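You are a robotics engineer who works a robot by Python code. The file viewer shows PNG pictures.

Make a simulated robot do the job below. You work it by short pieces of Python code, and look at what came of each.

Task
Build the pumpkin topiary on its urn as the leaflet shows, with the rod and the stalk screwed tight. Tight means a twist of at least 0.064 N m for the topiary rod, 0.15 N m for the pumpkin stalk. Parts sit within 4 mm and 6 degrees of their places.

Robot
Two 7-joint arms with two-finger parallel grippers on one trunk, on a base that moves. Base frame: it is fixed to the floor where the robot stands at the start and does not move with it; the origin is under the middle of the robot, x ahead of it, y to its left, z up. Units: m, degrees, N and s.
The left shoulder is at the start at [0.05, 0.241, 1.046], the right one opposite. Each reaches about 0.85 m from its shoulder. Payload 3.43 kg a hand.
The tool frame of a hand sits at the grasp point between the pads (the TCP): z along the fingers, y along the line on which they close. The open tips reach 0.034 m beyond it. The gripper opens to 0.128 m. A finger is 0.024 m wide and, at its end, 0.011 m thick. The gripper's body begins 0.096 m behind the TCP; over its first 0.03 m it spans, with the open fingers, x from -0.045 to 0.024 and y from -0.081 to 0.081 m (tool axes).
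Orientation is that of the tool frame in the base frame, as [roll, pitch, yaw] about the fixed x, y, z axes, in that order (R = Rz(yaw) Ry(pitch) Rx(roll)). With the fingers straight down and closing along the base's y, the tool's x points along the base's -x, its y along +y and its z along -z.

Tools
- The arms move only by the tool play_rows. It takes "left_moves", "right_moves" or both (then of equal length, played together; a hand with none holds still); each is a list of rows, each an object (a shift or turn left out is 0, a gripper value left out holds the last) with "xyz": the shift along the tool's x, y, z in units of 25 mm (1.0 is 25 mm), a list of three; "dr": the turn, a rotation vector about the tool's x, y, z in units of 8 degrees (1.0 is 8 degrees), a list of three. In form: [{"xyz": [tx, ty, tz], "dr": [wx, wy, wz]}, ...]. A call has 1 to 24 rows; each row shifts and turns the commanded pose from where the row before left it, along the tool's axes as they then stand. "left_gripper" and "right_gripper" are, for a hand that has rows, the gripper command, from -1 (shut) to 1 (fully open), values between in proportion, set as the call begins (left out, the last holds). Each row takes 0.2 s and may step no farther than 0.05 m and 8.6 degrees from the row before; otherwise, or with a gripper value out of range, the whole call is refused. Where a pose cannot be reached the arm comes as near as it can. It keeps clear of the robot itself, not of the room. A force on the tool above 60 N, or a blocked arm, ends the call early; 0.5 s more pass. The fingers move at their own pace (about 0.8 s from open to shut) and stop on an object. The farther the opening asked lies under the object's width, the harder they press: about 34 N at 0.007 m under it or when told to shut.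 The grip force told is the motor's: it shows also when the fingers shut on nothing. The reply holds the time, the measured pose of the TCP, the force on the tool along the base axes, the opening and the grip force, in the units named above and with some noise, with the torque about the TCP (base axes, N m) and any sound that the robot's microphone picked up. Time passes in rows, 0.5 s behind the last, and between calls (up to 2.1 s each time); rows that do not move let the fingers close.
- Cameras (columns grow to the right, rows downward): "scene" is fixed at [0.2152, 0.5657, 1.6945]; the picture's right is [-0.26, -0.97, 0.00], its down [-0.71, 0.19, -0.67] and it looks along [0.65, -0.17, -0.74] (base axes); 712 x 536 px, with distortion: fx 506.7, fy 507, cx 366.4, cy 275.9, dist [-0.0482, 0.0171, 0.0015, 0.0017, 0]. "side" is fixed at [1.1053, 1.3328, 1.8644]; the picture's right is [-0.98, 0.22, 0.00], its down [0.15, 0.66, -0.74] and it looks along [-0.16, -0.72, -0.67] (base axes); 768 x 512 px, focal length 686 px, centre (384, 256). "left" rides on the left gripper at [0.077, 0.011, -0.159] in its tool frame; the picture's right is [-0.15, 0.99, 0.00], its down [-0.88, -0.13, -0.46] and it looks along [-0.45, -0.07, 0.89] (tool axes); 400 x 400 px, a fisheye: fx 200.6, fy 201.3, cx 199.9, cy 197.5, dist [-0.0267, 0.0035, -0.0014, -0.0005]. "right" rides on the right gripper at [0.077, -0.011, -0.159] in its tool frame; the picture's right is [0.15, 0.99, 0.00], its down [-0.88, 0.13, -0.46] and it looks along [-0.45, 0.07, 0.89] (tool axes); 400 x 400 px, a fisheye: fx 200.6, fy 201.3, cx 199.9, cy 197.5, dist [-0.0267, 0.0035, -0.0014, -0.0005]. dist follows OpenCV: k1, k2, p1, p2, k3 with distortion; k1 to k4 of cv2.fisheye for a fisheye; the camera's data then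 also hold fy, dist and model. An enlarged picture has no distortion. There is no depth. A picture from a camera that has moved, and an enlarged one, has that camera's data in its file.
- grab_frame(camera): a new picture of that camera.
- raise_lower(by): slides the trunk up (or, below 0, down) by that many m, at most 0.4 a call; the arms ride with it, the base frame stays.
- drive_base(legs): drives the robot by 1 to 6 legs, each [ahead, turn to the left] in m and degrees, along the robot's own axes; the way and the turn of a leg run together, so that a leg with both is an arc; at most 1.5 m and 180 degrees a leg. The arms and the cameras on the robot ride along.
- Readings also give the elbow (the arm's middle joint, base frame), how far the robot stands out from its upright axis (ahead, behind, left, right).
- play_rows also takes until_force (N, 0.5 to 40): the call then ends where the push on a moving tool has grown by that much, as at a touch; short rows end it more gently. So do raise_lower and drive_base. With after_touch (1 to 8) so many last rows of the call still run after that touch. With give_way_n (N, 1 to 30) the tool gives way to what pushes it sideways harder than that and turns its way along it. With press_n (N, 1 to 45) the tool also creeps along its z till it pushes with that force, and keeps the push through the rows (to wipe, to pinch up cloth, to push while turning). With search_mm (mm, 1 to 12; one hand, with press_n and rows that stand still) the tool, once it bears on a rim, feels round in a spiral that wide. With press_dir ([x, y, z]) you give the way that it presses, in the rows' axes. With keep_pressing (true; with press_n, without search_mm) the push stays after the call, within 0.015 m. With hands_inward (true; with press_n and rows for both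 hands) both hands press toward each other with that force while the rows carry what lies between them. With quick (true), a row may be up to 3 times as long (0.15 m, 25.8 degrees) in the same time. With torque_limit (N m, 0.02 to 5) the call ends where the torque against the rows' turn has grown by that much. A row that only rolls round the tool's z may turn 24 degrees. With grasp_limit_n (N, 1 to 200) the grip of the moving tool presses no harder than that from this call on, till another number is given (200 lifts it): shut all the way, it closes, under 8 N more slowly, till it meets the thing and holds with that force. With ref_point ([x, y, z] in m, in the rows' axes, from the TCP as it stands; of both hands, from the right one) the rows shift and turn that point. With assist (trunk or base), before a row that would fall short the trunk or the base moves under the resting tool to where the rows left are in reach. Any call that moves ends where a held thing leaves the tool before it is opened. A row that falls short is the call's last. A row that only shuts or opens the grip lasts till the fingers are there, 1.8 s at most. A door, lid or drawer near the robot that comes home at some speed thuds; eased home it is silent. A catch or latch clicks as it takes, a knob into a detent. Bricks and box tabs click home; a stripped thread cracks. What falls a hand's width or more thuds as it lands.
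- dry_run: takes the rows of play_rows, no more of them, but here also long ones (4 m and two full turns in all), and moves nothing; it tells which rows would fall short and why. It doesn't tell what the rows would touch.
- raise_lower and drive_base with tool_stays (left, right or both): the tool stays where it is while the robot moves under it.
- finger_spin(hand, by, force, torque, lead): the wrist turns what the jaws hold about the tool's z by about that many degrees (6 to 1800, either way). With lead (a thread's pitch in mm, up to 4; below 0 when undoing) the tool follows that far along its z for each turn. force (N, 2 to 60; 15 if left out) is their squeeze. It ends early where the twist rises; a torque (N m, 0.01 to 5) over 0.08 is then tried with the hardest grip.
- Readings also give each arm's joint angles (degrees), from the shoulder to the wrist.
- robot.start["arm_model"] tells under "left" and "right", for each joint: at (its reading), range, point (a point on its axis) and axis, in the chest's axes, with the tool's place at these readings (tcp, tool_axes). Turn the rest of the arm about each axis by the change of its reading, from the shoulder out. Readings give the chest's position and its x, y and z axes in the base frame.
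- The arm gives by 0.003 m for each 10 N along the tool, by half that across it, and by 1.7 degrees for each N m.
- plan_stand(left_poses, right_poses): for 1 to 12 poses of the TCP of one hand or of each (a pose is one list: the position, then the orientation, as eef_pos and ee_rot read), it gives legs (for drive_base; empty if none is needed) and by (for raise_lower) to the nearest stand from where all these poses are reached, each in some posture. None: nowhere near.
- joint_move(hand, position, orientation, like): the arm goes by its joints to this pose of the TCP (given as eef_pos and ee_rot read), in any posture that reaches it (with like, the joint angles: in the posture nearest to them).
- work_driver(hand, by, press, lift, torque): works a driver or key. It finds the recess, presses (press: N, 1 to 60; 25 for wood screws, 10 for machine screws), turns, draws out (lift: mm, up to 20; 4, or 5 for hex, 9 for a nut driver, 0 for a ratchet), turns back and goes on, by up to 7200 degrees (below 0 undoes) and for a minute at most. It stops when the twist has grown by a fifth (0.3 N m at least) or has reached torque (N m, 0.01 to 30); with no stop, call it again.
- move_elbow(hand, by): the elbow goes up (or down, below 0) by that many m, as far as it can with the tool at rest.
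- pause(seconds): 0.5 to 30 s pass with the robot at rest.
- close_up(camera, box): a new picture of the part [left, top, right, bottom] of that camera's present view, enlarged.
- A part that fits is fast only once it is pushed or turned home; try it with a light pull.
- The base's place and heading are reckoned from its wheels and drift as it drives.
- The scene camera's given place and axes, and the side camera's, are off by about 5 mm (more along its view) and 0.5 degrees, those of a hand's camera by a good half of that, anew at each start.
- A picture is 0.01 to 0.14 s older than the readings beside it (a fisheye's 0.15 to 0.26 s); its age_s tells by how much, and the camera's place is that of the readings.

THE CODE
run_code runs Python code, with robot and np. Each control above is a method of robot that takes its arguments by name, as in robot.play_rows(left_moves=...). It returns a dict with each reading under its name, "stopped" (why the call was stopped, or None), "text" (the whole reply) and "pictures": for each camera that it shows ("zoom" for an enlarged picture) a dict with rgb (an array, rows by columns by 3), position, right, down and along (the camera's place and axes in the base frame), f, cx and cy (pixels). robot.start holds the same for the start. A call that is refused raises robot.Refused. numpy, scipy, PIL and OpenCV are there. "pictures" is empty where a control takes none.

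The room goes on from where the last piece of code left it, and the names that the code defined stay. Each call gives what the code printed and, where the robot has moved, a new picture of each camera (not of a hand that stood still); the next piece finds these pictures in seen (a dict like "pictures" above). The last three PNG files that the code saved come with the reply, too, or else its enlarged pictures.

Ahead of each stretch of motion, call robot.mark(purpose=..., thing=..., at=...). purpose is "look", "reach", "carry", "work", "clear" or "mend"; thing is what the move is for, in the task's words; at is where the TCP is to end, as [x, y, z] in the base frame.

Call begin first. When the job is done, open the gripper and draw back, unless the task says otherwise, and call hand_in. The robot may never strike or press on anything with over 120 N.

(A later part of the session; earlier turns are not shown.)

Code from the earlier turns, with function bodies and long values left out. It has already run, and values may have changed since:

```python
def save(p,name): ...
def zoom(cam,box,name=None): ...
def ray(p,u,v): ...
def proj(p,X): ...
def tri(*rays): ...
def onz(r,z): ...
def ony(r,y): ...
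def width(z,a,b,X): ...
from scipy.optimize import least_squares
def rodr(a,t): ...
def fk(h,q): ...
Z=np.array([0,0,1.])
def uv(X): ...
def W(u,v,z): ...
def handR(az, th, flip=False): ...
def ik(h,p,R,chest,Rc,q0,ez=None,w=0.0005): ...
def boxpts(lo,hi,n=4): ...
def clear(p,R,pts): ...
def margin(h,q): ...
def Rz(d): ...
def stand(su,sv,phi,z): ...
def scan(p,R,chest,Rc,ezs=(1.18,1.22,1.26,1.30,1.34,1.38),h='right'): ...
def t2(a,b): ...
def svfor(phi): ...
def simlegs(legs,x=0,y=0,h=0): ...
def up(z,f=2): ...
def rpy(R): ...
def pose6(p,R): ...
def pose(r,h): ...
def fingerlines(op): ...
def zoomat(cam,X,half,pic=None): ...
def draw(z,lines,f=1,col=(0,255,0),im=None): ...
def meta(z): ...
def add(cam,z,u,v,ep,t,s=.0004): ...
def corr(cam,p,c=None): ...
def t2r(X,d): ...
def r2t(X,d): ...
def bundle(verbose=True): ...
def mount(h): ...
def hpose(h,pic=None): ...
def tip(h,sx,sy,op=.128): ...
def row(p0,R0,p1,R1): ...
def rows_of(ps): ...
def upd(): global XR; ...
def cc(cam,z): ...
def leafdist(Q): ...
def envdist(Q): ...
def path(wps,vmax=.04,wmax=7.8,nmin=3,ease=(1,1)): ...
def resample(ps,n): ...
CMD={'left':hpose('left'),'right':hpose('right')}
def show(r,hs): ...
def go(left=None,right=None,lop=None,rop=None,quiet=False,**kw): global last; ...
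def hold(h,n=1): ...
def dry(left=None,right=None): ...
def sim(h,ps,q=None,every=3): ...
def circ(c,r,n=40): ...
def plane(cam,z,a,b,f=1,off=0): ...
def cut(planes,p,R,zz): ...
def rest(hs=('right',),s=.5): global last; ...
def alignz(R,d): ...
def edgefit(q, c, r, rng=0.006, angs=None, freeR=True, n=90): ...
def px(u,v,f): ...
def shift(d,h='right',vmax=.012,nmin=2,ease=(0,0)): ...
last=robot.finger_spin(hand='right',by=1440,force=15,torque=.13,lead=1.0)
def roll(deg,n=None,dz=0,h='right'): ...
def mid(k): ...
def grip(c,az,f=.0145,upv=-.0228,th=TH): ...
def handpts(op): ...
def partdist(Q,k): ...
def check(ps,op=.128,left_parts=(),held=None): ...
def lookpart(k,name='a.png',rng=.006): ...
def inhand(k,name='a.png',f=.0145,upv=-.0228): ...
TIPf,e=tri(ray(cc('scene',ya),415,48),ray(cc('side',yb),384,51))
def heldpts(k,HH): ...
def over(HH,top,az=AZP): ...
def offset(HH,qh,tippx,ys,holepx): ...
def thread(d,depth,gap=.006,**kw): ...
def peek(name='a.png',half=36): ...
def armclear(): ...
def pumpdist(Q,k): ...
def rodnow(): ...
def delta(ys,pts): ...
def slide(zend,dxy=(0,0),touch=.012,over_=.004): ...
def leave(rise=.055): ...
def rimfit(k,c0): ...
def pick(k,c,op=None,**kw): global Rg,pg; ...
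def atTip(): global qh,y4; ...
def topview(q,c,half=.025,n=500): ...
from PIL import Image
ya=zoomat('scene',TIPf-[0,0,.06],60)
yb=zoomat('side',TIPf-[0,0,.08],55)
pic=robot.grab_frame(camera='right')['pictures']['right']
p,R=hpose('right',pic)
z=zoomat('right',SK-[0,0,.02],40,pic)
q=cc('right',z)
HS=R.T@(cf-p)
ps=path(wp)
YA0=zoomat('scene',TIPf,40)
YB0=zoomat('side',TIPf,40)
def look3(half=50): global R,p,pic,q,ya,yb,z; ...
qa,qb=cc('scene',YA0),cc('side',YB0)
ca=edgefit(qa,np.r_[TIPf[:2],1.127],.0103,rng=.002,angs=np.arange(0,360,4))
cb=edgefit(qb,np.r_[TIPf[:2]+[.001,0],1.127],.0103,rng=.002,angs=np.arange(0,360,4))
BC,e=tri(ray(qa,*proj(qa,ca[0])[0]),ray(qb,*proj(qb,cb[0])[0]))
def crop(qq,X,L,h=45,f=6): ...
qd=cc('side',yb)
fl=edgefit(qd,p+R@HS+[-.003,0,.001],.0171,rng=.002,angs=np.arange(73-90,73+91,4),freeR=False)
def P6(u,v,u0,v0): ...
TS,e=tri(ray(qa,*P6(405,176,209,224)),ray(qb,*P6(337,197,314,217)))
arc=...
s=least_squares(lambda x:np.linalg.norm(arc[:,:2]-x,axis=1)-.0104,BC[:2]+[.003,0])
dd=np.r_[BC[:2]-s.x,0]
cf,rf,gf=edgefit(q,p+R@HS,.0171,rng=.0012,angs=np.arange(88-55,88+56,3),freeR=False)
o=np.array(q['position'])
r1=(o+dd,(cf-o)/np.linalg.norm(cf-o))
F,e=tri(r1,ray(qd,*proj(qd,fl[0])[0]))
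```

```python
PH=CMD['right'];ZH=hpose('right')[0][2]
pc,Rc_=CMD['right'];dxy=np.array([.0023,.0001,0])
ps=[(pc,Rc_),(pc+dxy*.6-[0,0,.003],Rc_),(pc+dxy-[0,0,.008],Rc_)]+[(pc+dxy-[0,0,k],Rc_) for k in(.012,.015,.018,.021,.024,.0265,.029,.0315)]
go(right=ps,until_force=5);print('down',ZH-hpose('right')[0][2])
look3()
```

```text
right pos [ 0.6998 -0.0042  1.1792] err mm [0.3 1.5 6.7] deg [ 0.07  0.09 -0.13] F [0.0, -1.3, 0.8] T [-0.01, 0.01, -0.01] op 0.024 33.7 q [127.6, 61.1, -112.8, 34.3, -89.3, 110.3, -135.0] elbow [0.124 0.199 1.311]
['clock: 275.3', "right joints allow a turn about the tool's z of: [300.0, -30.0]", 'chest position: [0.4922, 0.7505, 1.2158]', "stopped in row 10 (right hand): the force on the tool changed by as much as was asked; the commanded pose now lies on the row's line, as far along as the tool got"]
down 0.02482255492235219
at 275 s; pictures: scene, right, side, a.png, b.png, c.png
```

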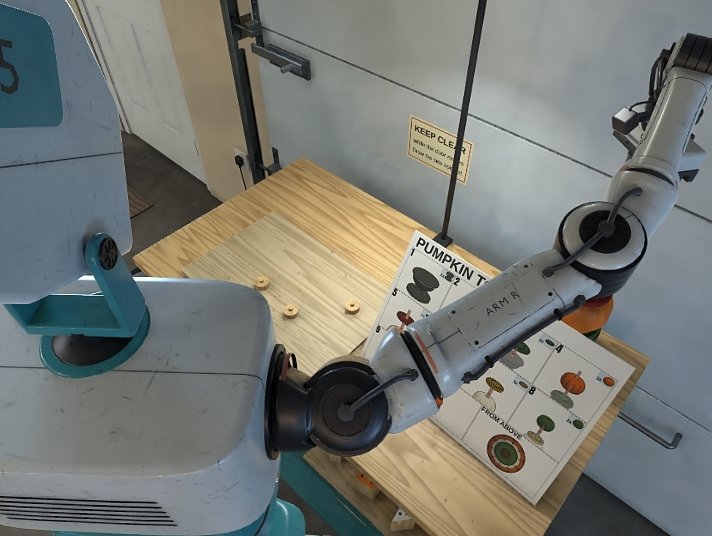

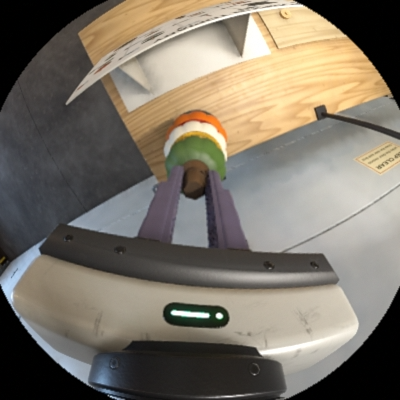

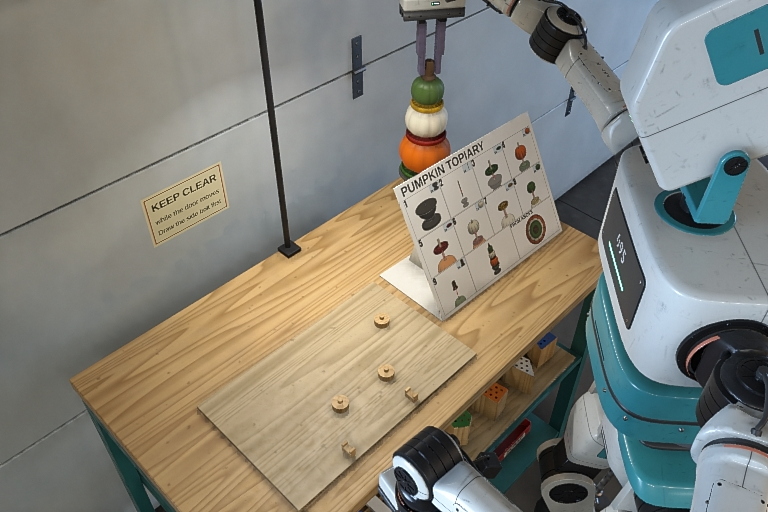

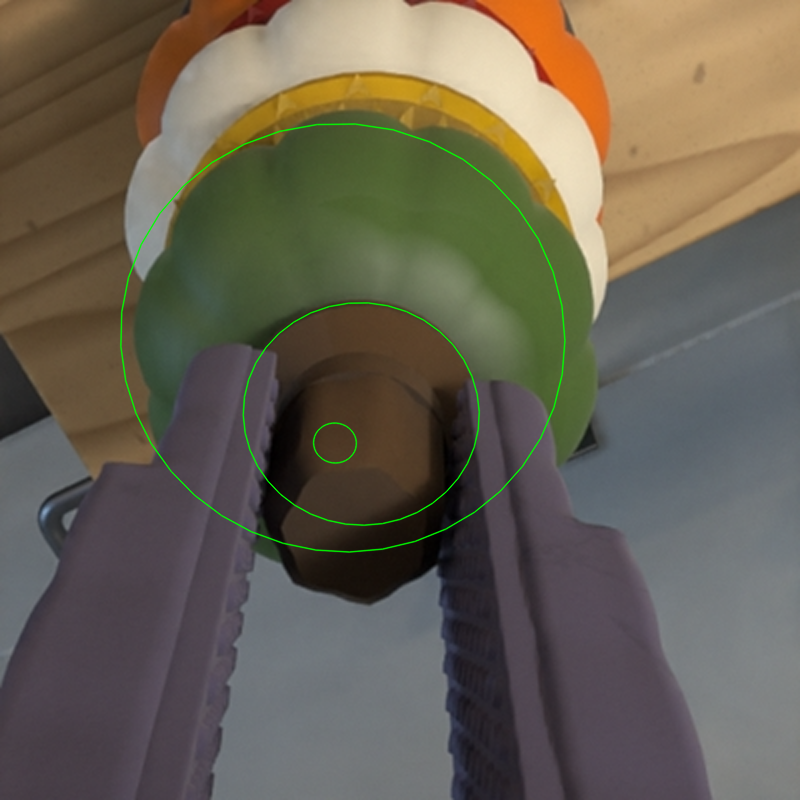

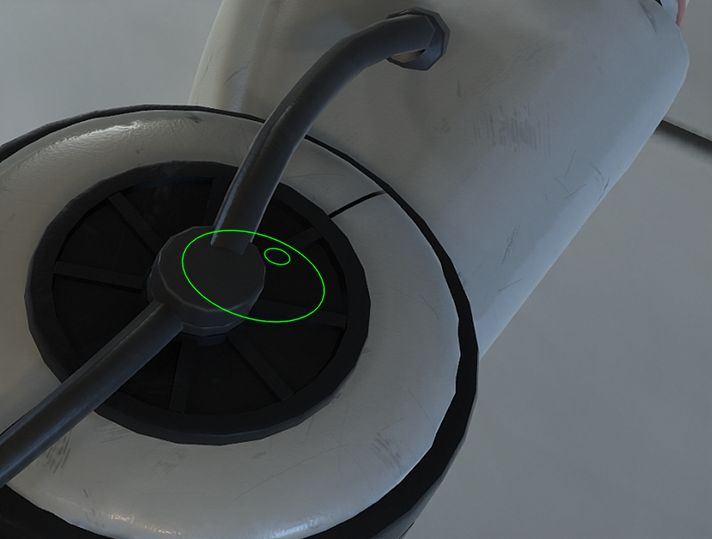

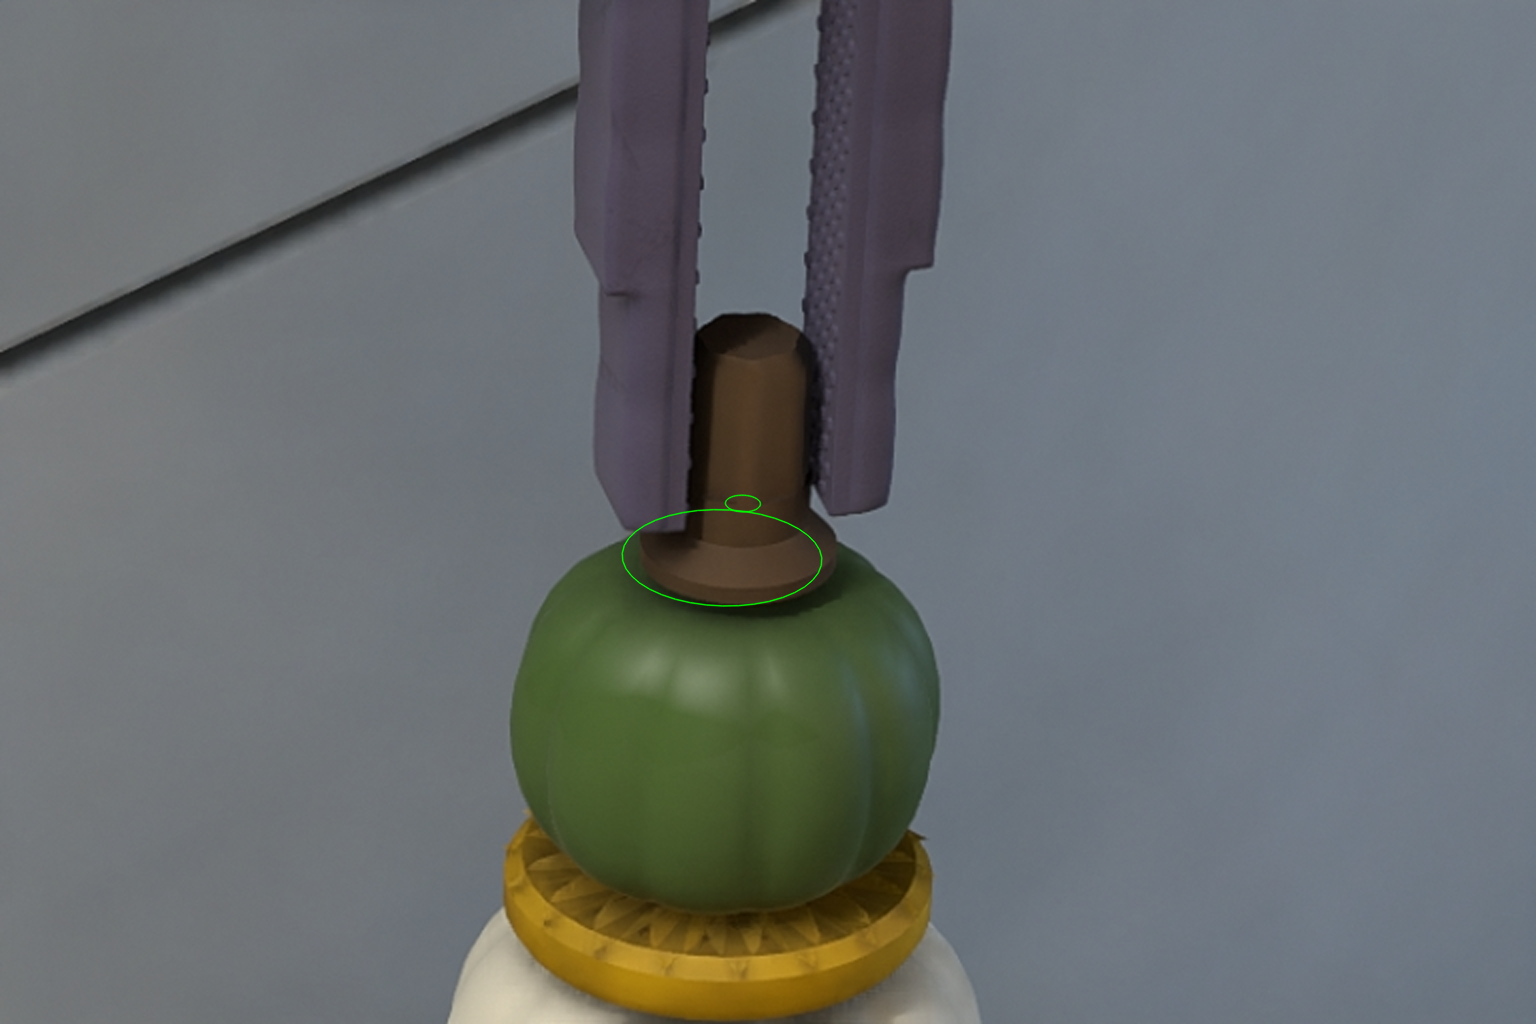

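```python
def flange(zguess):
    yb=zoomat('side',TIPf,40);qd=cc('side',yb)
    return yb,qd
YB1=yb
robot.mark(purpose='work',thing='pumpkin stalk',at=[.6998,-.005,1.175])
def rolls(deg,n,d=(0,0,0),k=4,ease=True):
    p,R=CMD['right'];w=np.ones(n)
    if ease: w[0]=w[-1]=.5
    a=np.r_[0,np.cumsum(w)]/w.sum()*deg
    return [(p+np.array(d)*min(1,i/k),R@Rz(a[i])) for i in range(n+1)]
p,R=CMD['right']
ps=[(p,R),(p+[0,-.0008,0],R@Rz(8))];ps+=[(ps[1][0],R@Rz(8+280*k/16)) for k in range(1,17)]
go(right=ps,press_n=5,torque_limit=.12)
look3()
```

```text
right pos [ 0.6995 -0.004   1.1783] err mm [-0.3  0.9 -0.9] deg [-0.25 -0.19  0.44] F [-0.7, -1.3, 6.0] T [0.0, 0.05, 0.05] op 0.0235 34.1 q [123.4, 61.8, -102.3, 34.5, -96.0, 112.2, 152.5] elbow [0.123 0.203 1.302]
['clock: 279.1', "right joints allow a turn about the tool's z of: [20.0, -320.0]", 'chest position: [0.4929, 0.7524, 1.215]']
at 279 s; pictures: scene, right, side, a.png, b.png, c.png
```

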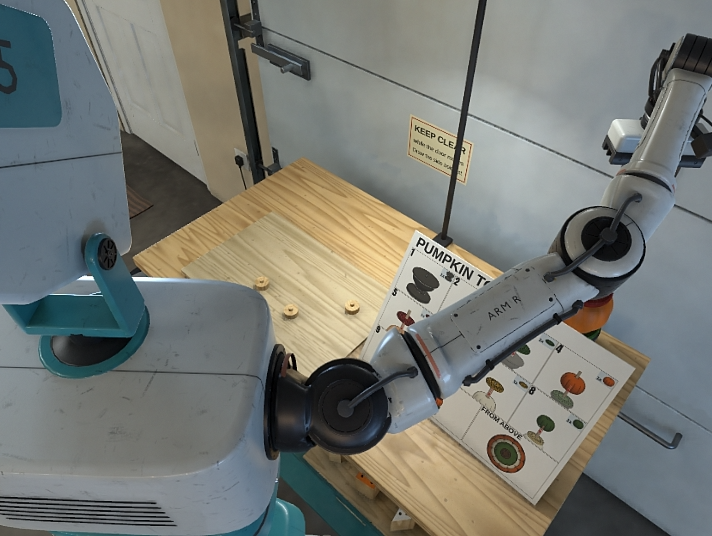

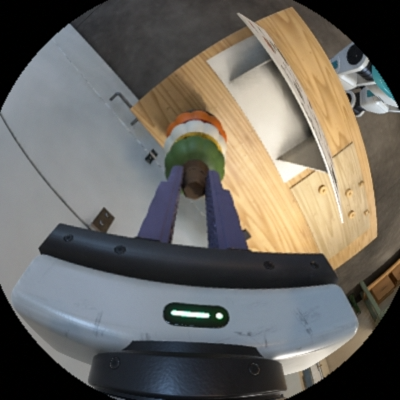

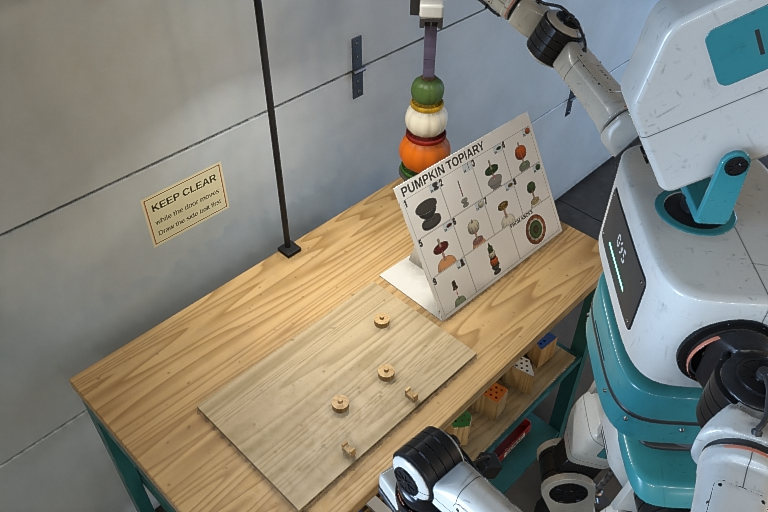

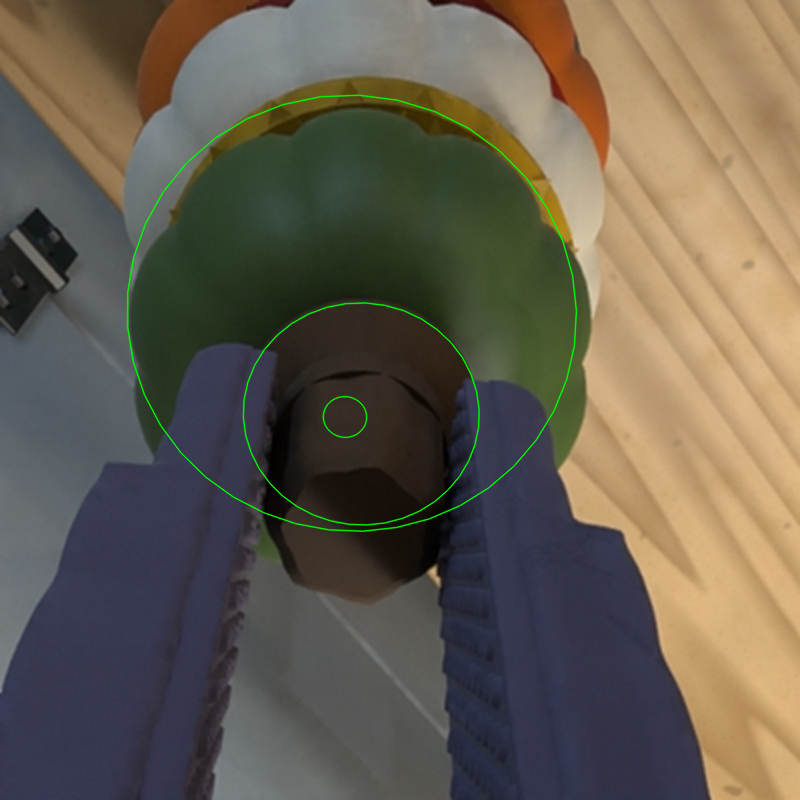

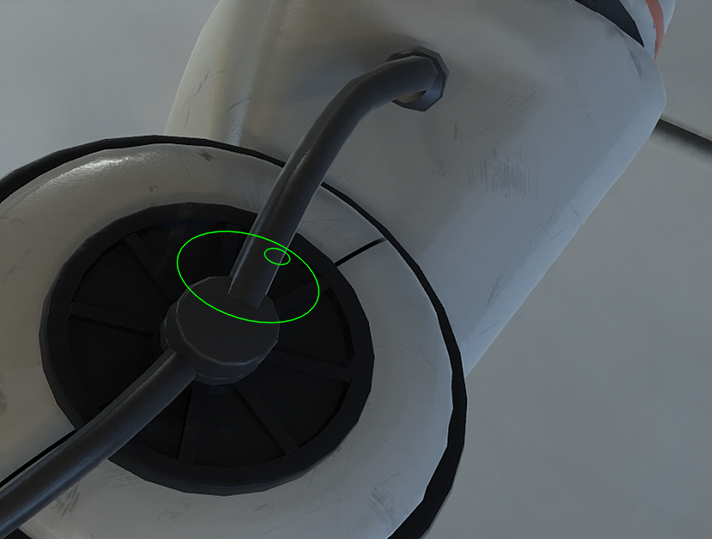

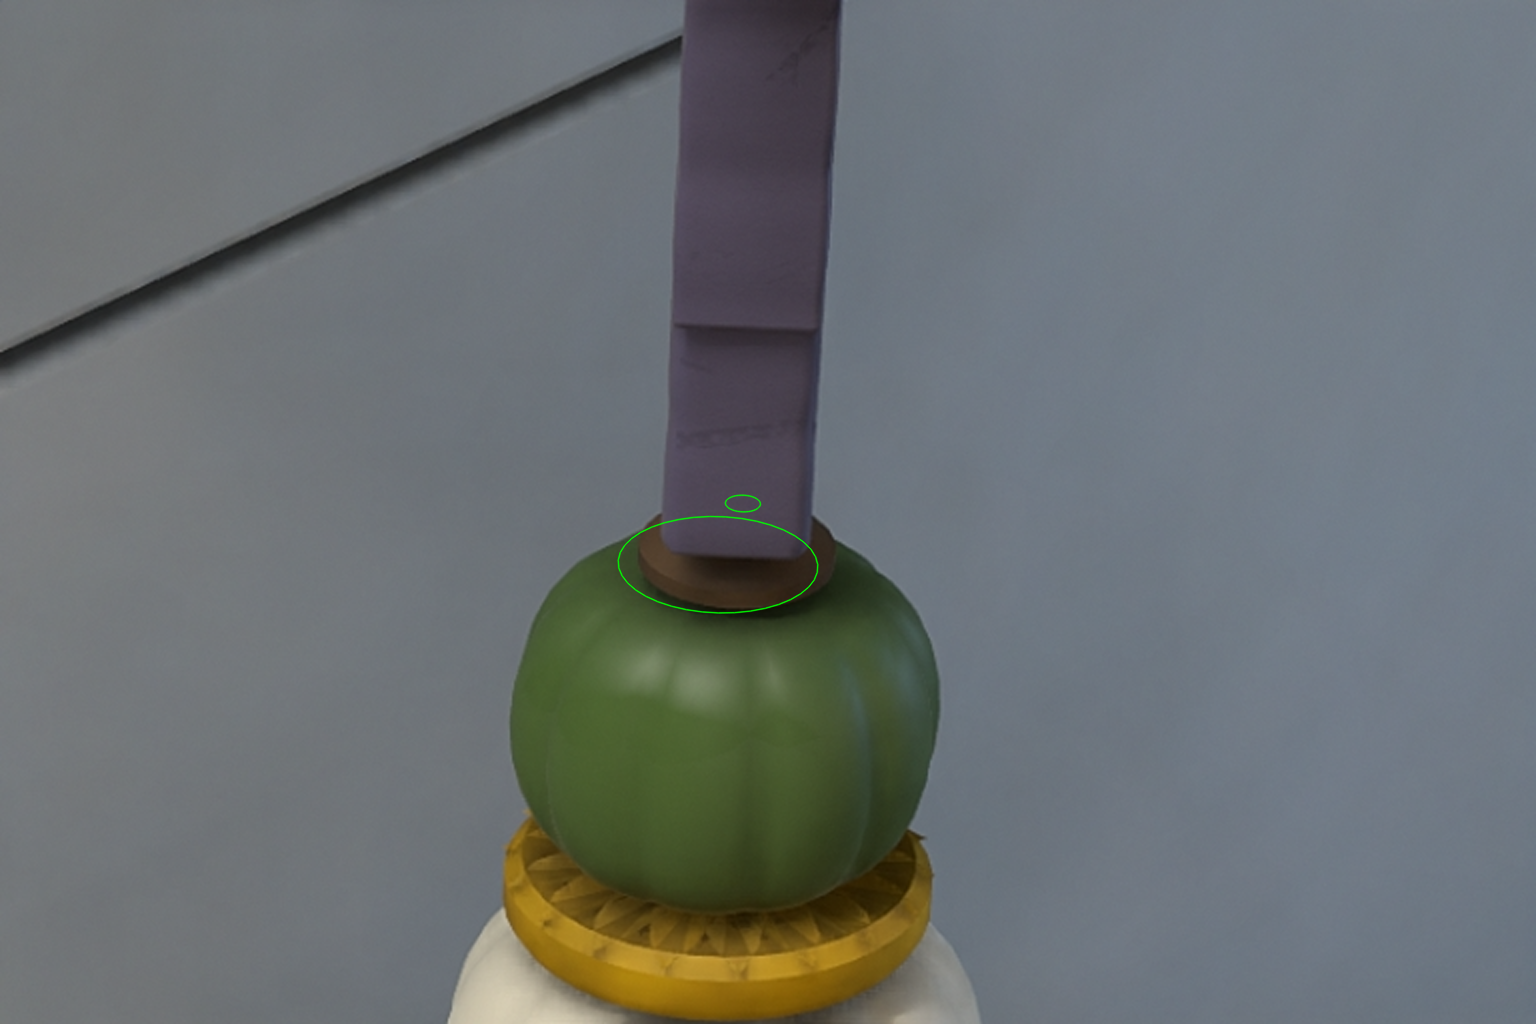

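```python
TOT=288
def rewind(deg=306,dxy=(0,0),dz=None):
    z0=hpose('right')[0][2]
    go(right=hold('right',1),rop=.037,quiet=True);CMD['right']=hpose('right');sink=z0-CMD['right'][0][2];print('sank',round(sink*1000,1),last['right_ft_force'],CMD['right'][0])
    go(right=rolls(-deg,14),quiet=True)
    return sink
sink=rewind();show(last,('right',));look3()
def centre():
    cf,rf,gf=edgefit(q,np.r_[p[:2],zfl],.0171,rng=.003,angs=np.degrees(np.arctan2(R[1,0],R[0,0]))+np.arange(-75,76,3),freeR=False)
    print('flange in tool',(R.T@(cf-p)*1000).round(1),'base',((cf-p)*1000).round(1),gf)
    qd=cc('side',yb);f=edgefit(qd,np.r_[TS[:2],zfl],.0171,rng=.003,angs=np.arange(73-80,73+81,4),freeR=False)
    o,d=ray(qd,*proj(qd,f[0])[0]);X,e=tri((o,d),(TS,Z));print('flange z',X[2].round(4),f[2],e[0]);return cf-p
zfl=1.1305;centre()
```

```text
sank 1.5 [0.5, -0.4, -1.6] [ 0.7008 -0.0052  1.1768]
right pos [ 0.6989 -0.0058  1.1759] err mm [-1.9 -0.6 -0.8] deg [ 0.43 -0.27 -0.03] F [1.2, -0.4, -0.3] T [0.0, -0.02, -0.02] op 0.0367 0.0 q [123.9, 61.8, -103.8, 34.0, -94.9, 111.9, -153.8] elbow [0.123 0.202 1.303]
['clock: 283.5', "right joints allow a turn about the tool's z of: [320.0, -20.0]", 'chest position: [0.4927, 0.7518, 1.2145]']
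flange in tool [-0.   0.  45.4] base [  0.2   0.2 -45.4] 0.8235294117647058
flange z 1.1304 0.7804878048780488 6.169082803716692e-05
at 283 s; pictures: scene, right, side, a.png, b.png, c.png
```

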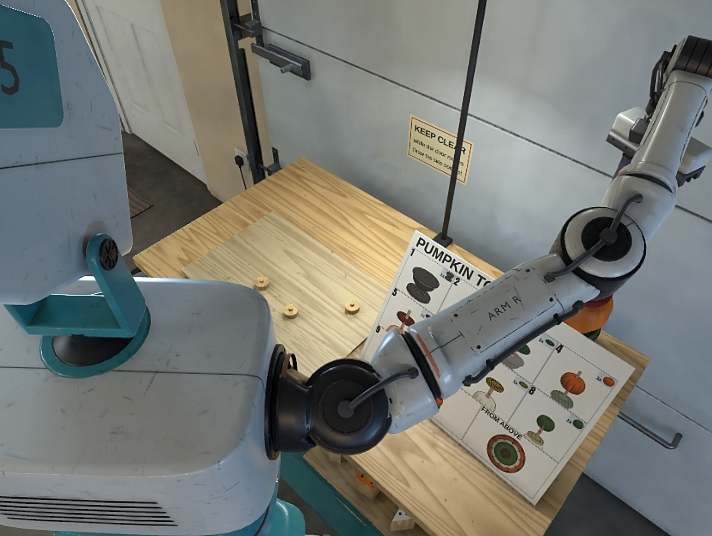

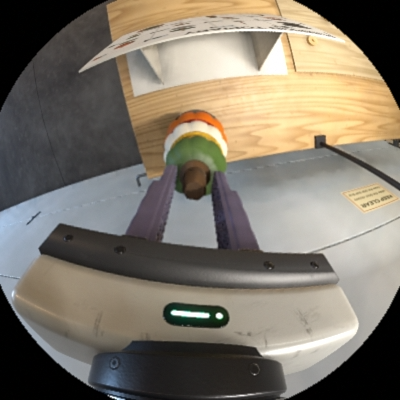

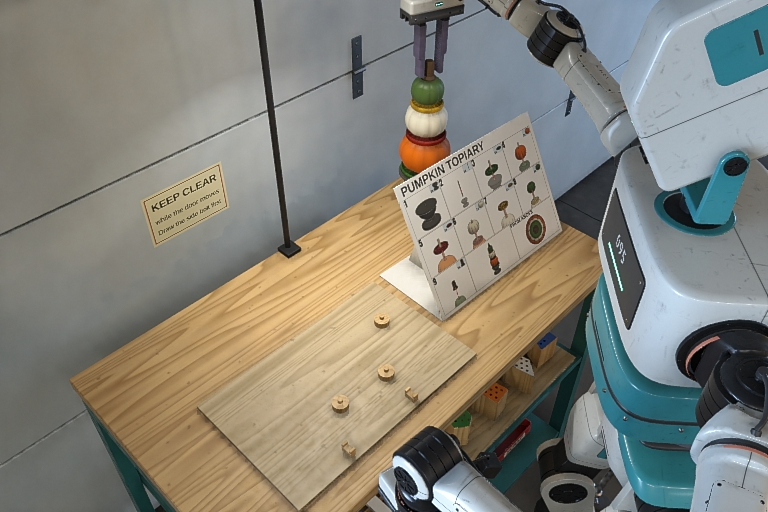

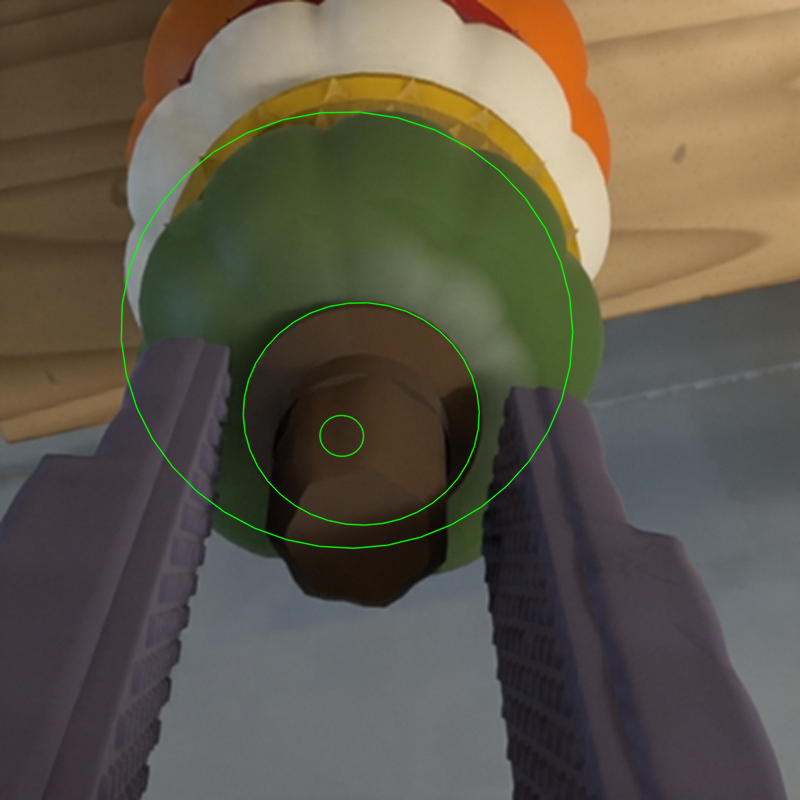

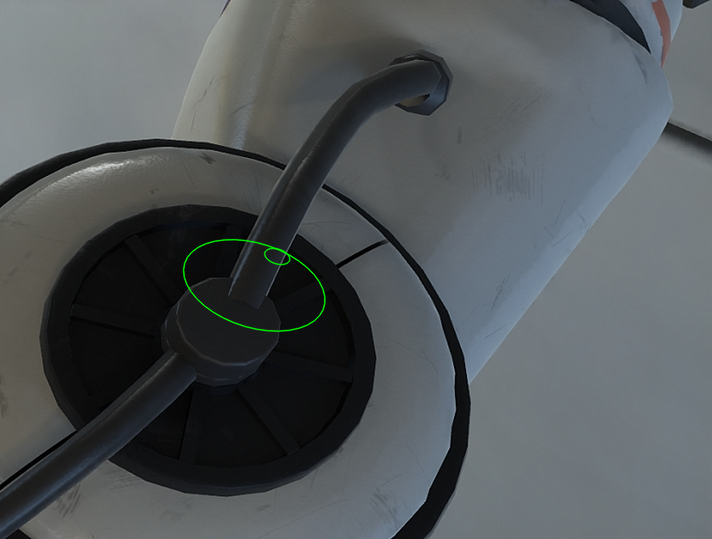

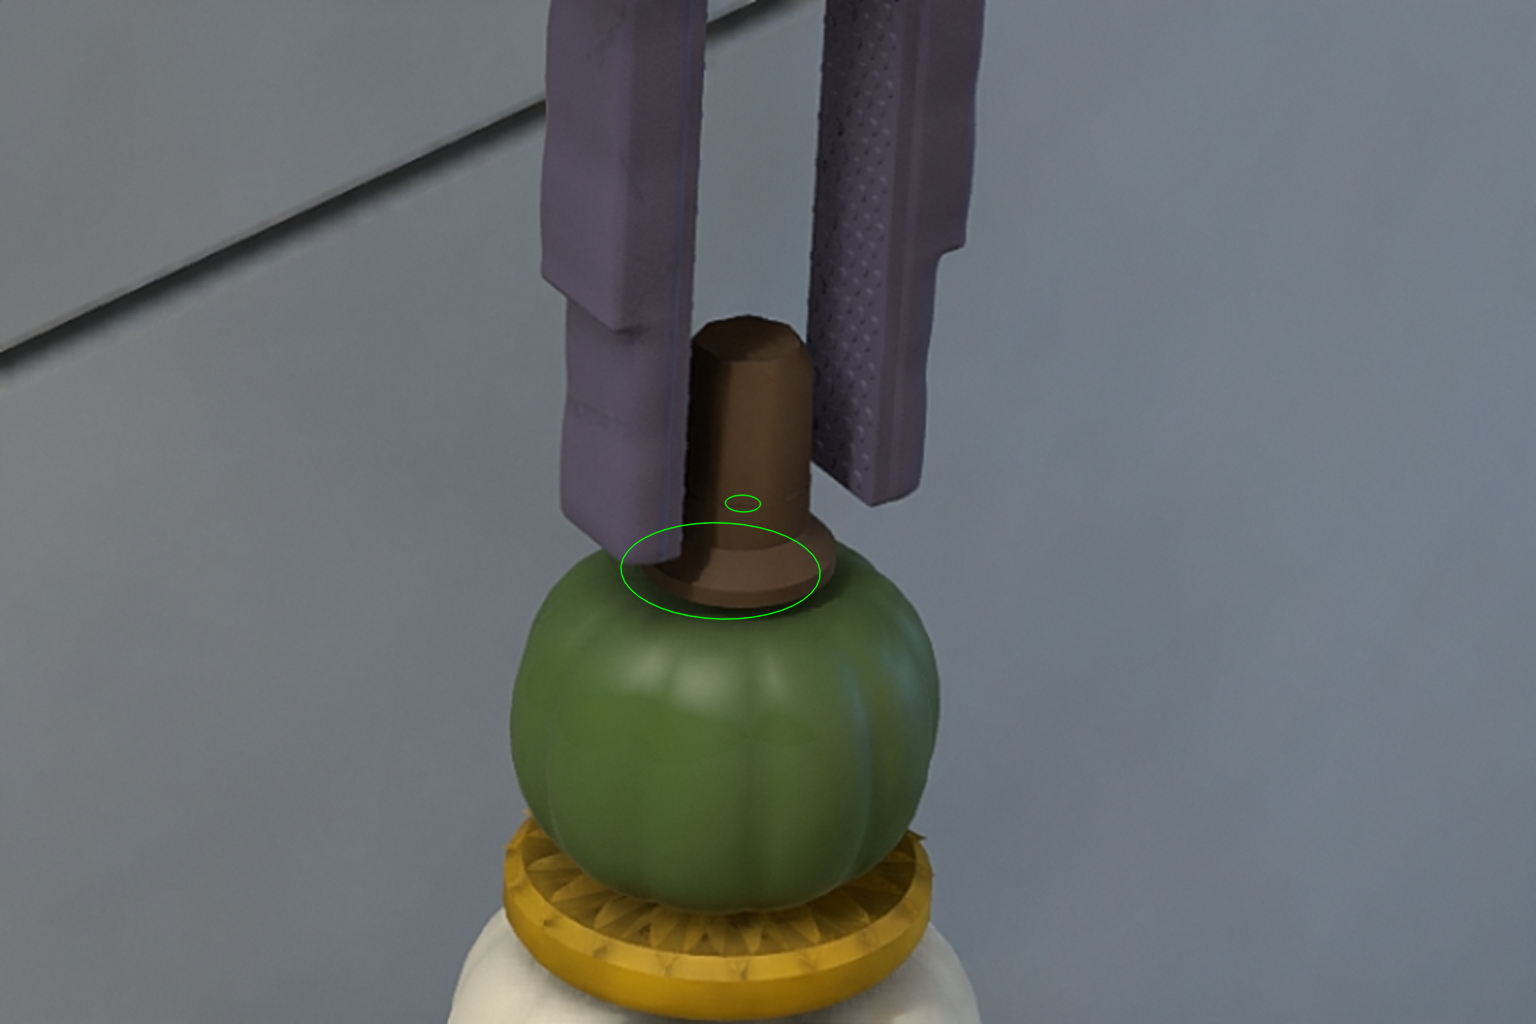

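```python
def stroke(deg=306,n=15,lim=.14):
    global TOT
    go(right=hold('right',1),rop=0,quiet=True);print('shut',last['right_opening'],last['right_ft_force'],last['right_ft_torque']);j0=last['right_joint angles'][6]
    assert np.linalg.norm(last['right_ft_force'][:2])<4
    go(right=rolls(deg,n,(0,0,-deg/360*.001),k=n),torque_limit=lim);TOT+=last['right_joint angles'][6]-j0;print('total',TOT)
for i in range(2):
    stroke()
    if last['stopped']:break
    rewind();look3();zfl-=.00085;dc=centre()
    if np.linalg.norm(dc[:2])>.0012:break
```

```text
shut 0.0241 [0.6, -0.1, 4.0] [-0.04, -0.03, -0.01]
right pos [ 0.7001 -0.0041  1.1776] err mm [-0.7  1.1  1.7] deg [ 0.03 -0.19 -0.2 ] F [-0.1, -2.4, 6.7] T [0.01, 0.03, 0.0] op 0.0238 33.5 q [122.6, 62.1, -100.5, 34.9, -97.1, 112.5, 152.9] elbow [0.123 0.203 1.299]
['clock: 287.7', "right joints allow a turn about the tool's z of: [20.0, -320.0]", 'chest position: [0.4933, 0.7515, 1.2159]']
total 594.3
sank 0.4 [0.1, 0.8, 0.3] [ 0.7003 -0.0058  1.1772]
flange in tool [-0.4 -0.  43.9] base [  0.2  -0.3 -43.9] 0.8627450980392157
flange z 1.1295 0.6341463414634146 6.973444221583334e-05
shut 0.0246 [-0.1, -0.7, 3.6] [0.02, -0.04, 0.01]
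right pos [ 0.7005 -0.0061  1.1744] err mm [ 0.1 -0.3 -1.9] deg [ 0.19  0.13 -0.  ] F [-1.2, 0.4, 5.6] T [-0.05, -0.03, 0.03] op 0.0243 34.4 q [122.2, 62.0, -100.3, 34.4, -97.2, 112.6, 152.5] elbow [0.122 0.204 1.299]
['clock: 296.2', "right joints allow a turn about the tool's z of: [20.0, -320.0]", 'chest position: [0.4936, 0.7516, 1.2159]']
total 899.6999999999999
sank -0.2 [-0.9, 0.2, -0.1] [ 0.699  -0.0057  1.1746]
flange in tool [ 0.3  0.  43.3] base [  0.1   0.5 -43.3] 0.8431372549019608
flange z 1.1276 0.5609756097560976 0.0005082349431899119
at 300 s; pictures: scene, right, side, a.png, b.png, c.png
```

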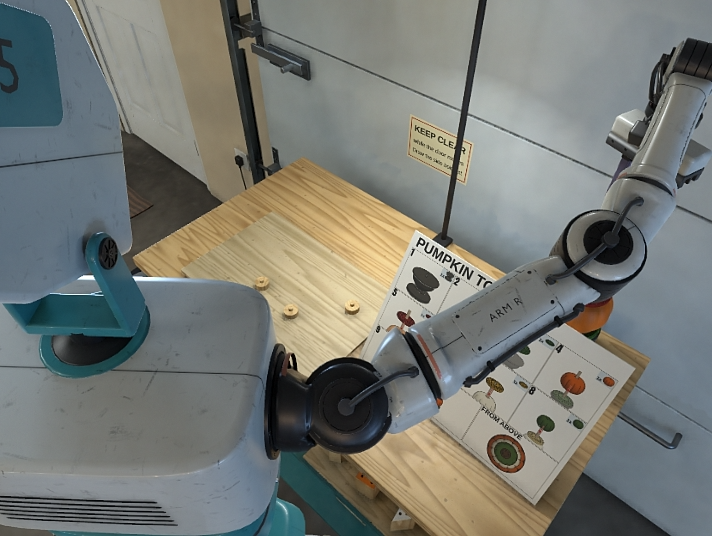

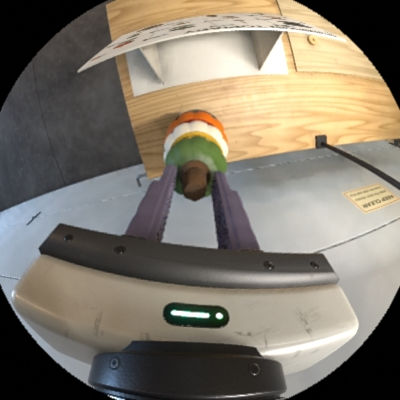

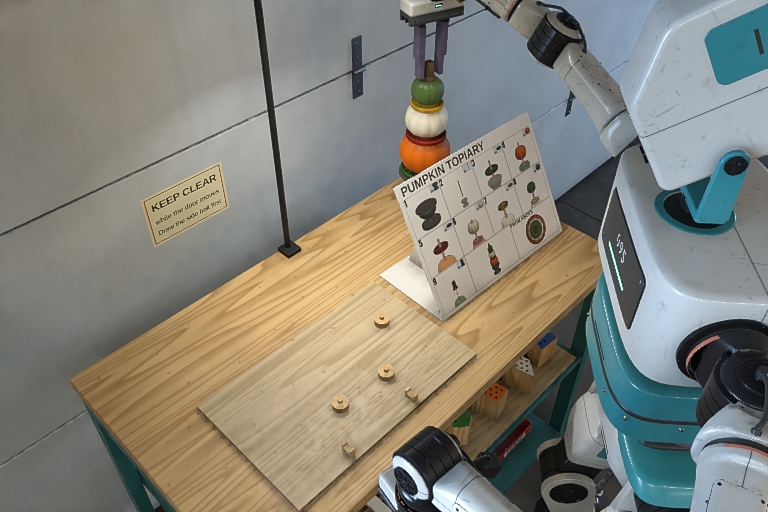

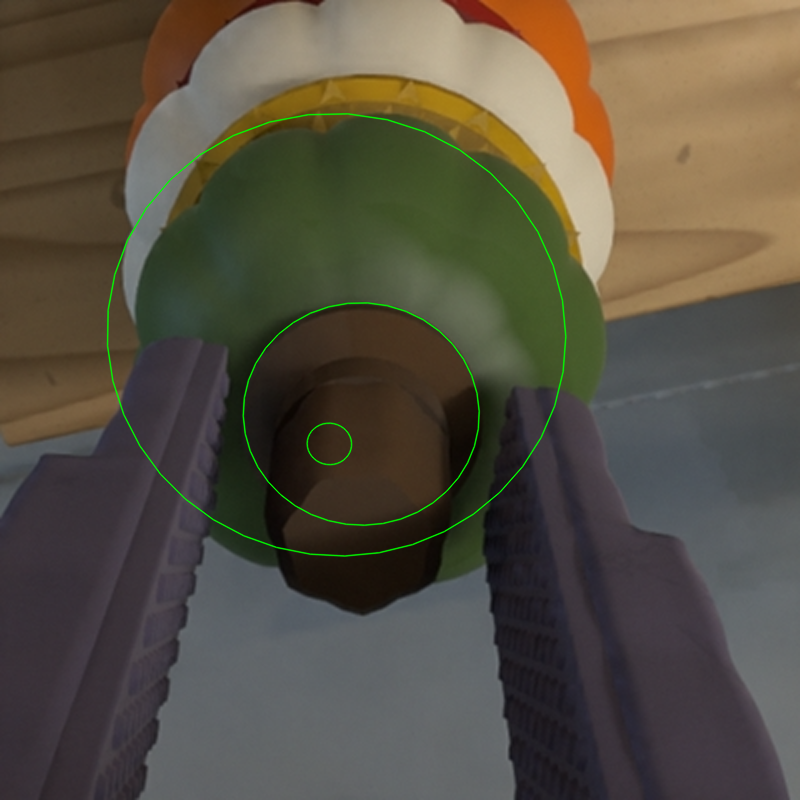

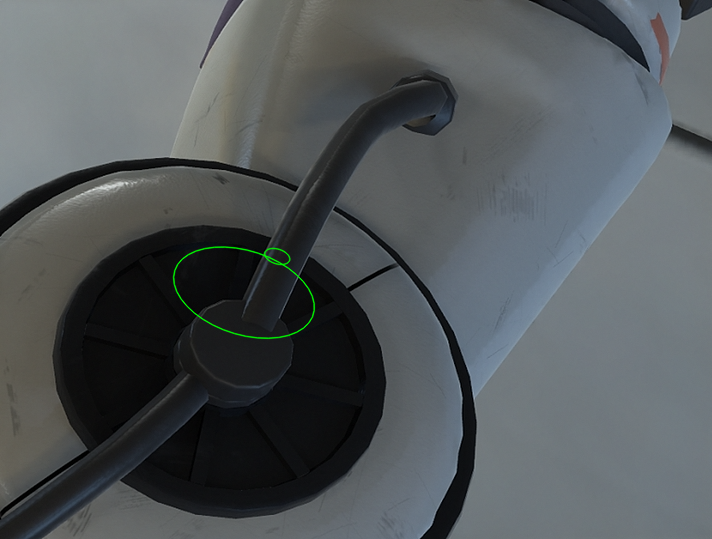

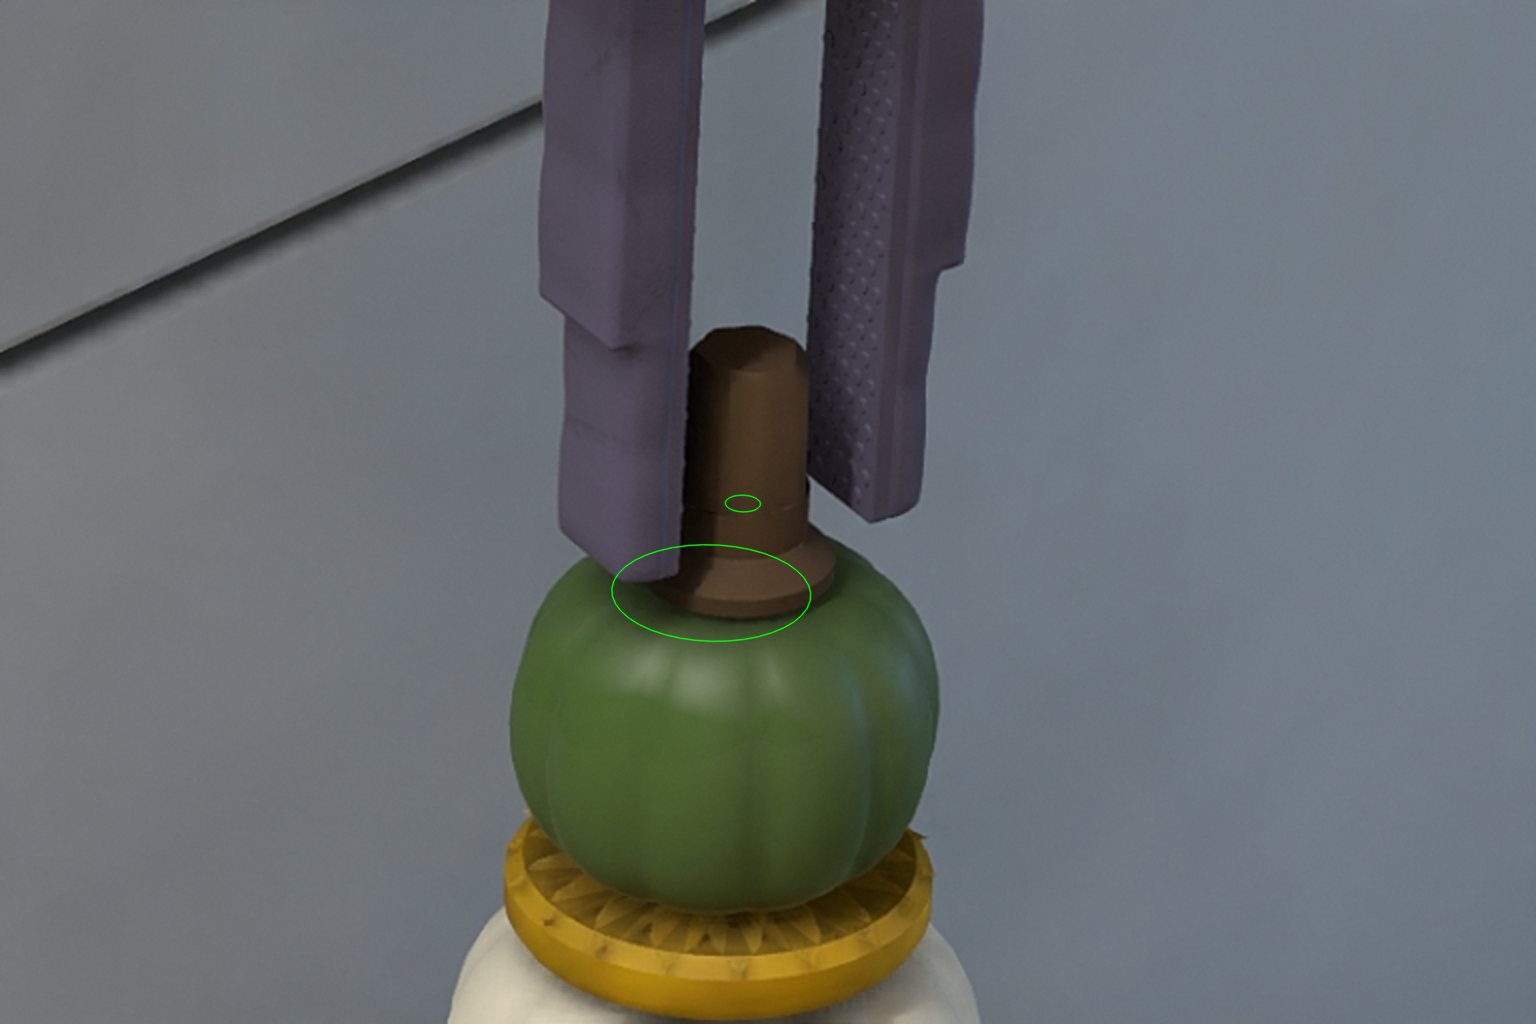

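```python
YS0=zoomat('side',TIPf-[0,0,.11],75)
stroke(306,22,.12)
if not last['stopped']:
    rewind();look3();zfl-=.00085;dc=centre()
else: look3()
```

```text
shut 0.0251 [-0.2, -0.7, 4.7] [0.01, -0.02, 0.0]
right pos [ 0.6992 -0.0047  1.1753] err mm [0.2 1.  1.5] deg [-0.19 -0.3   0.01] F [0.4, 0.7, 3.9] T [0.0, 0.0, 0.02] op 0.0246 34.1 q [122.4, 62.5, -100.5, 35.4, -97.0, 112.3, 153.1] elbow [0.12  0.204 1.299]
['clock: 306.0', "right joints allow a turn about the tool's z of: [20.0, -320.0]", 'chest position: [0.4923, 0.751, 1.2148]']
total 1206.1
sank 0.6 [-0.1, 0.2, -0.2] [ 0.7014 -0.0055  1.1747]
flange in tool [ 0.3 -0.5 43.9] base [ -0.5   0.3 -43.9] 0.8431372549019608
flange z 1.1273 0.5609756097560976 0.00017469624134128044
at 310 s; pictures: scene, side, a.png, b.png, c.png
```

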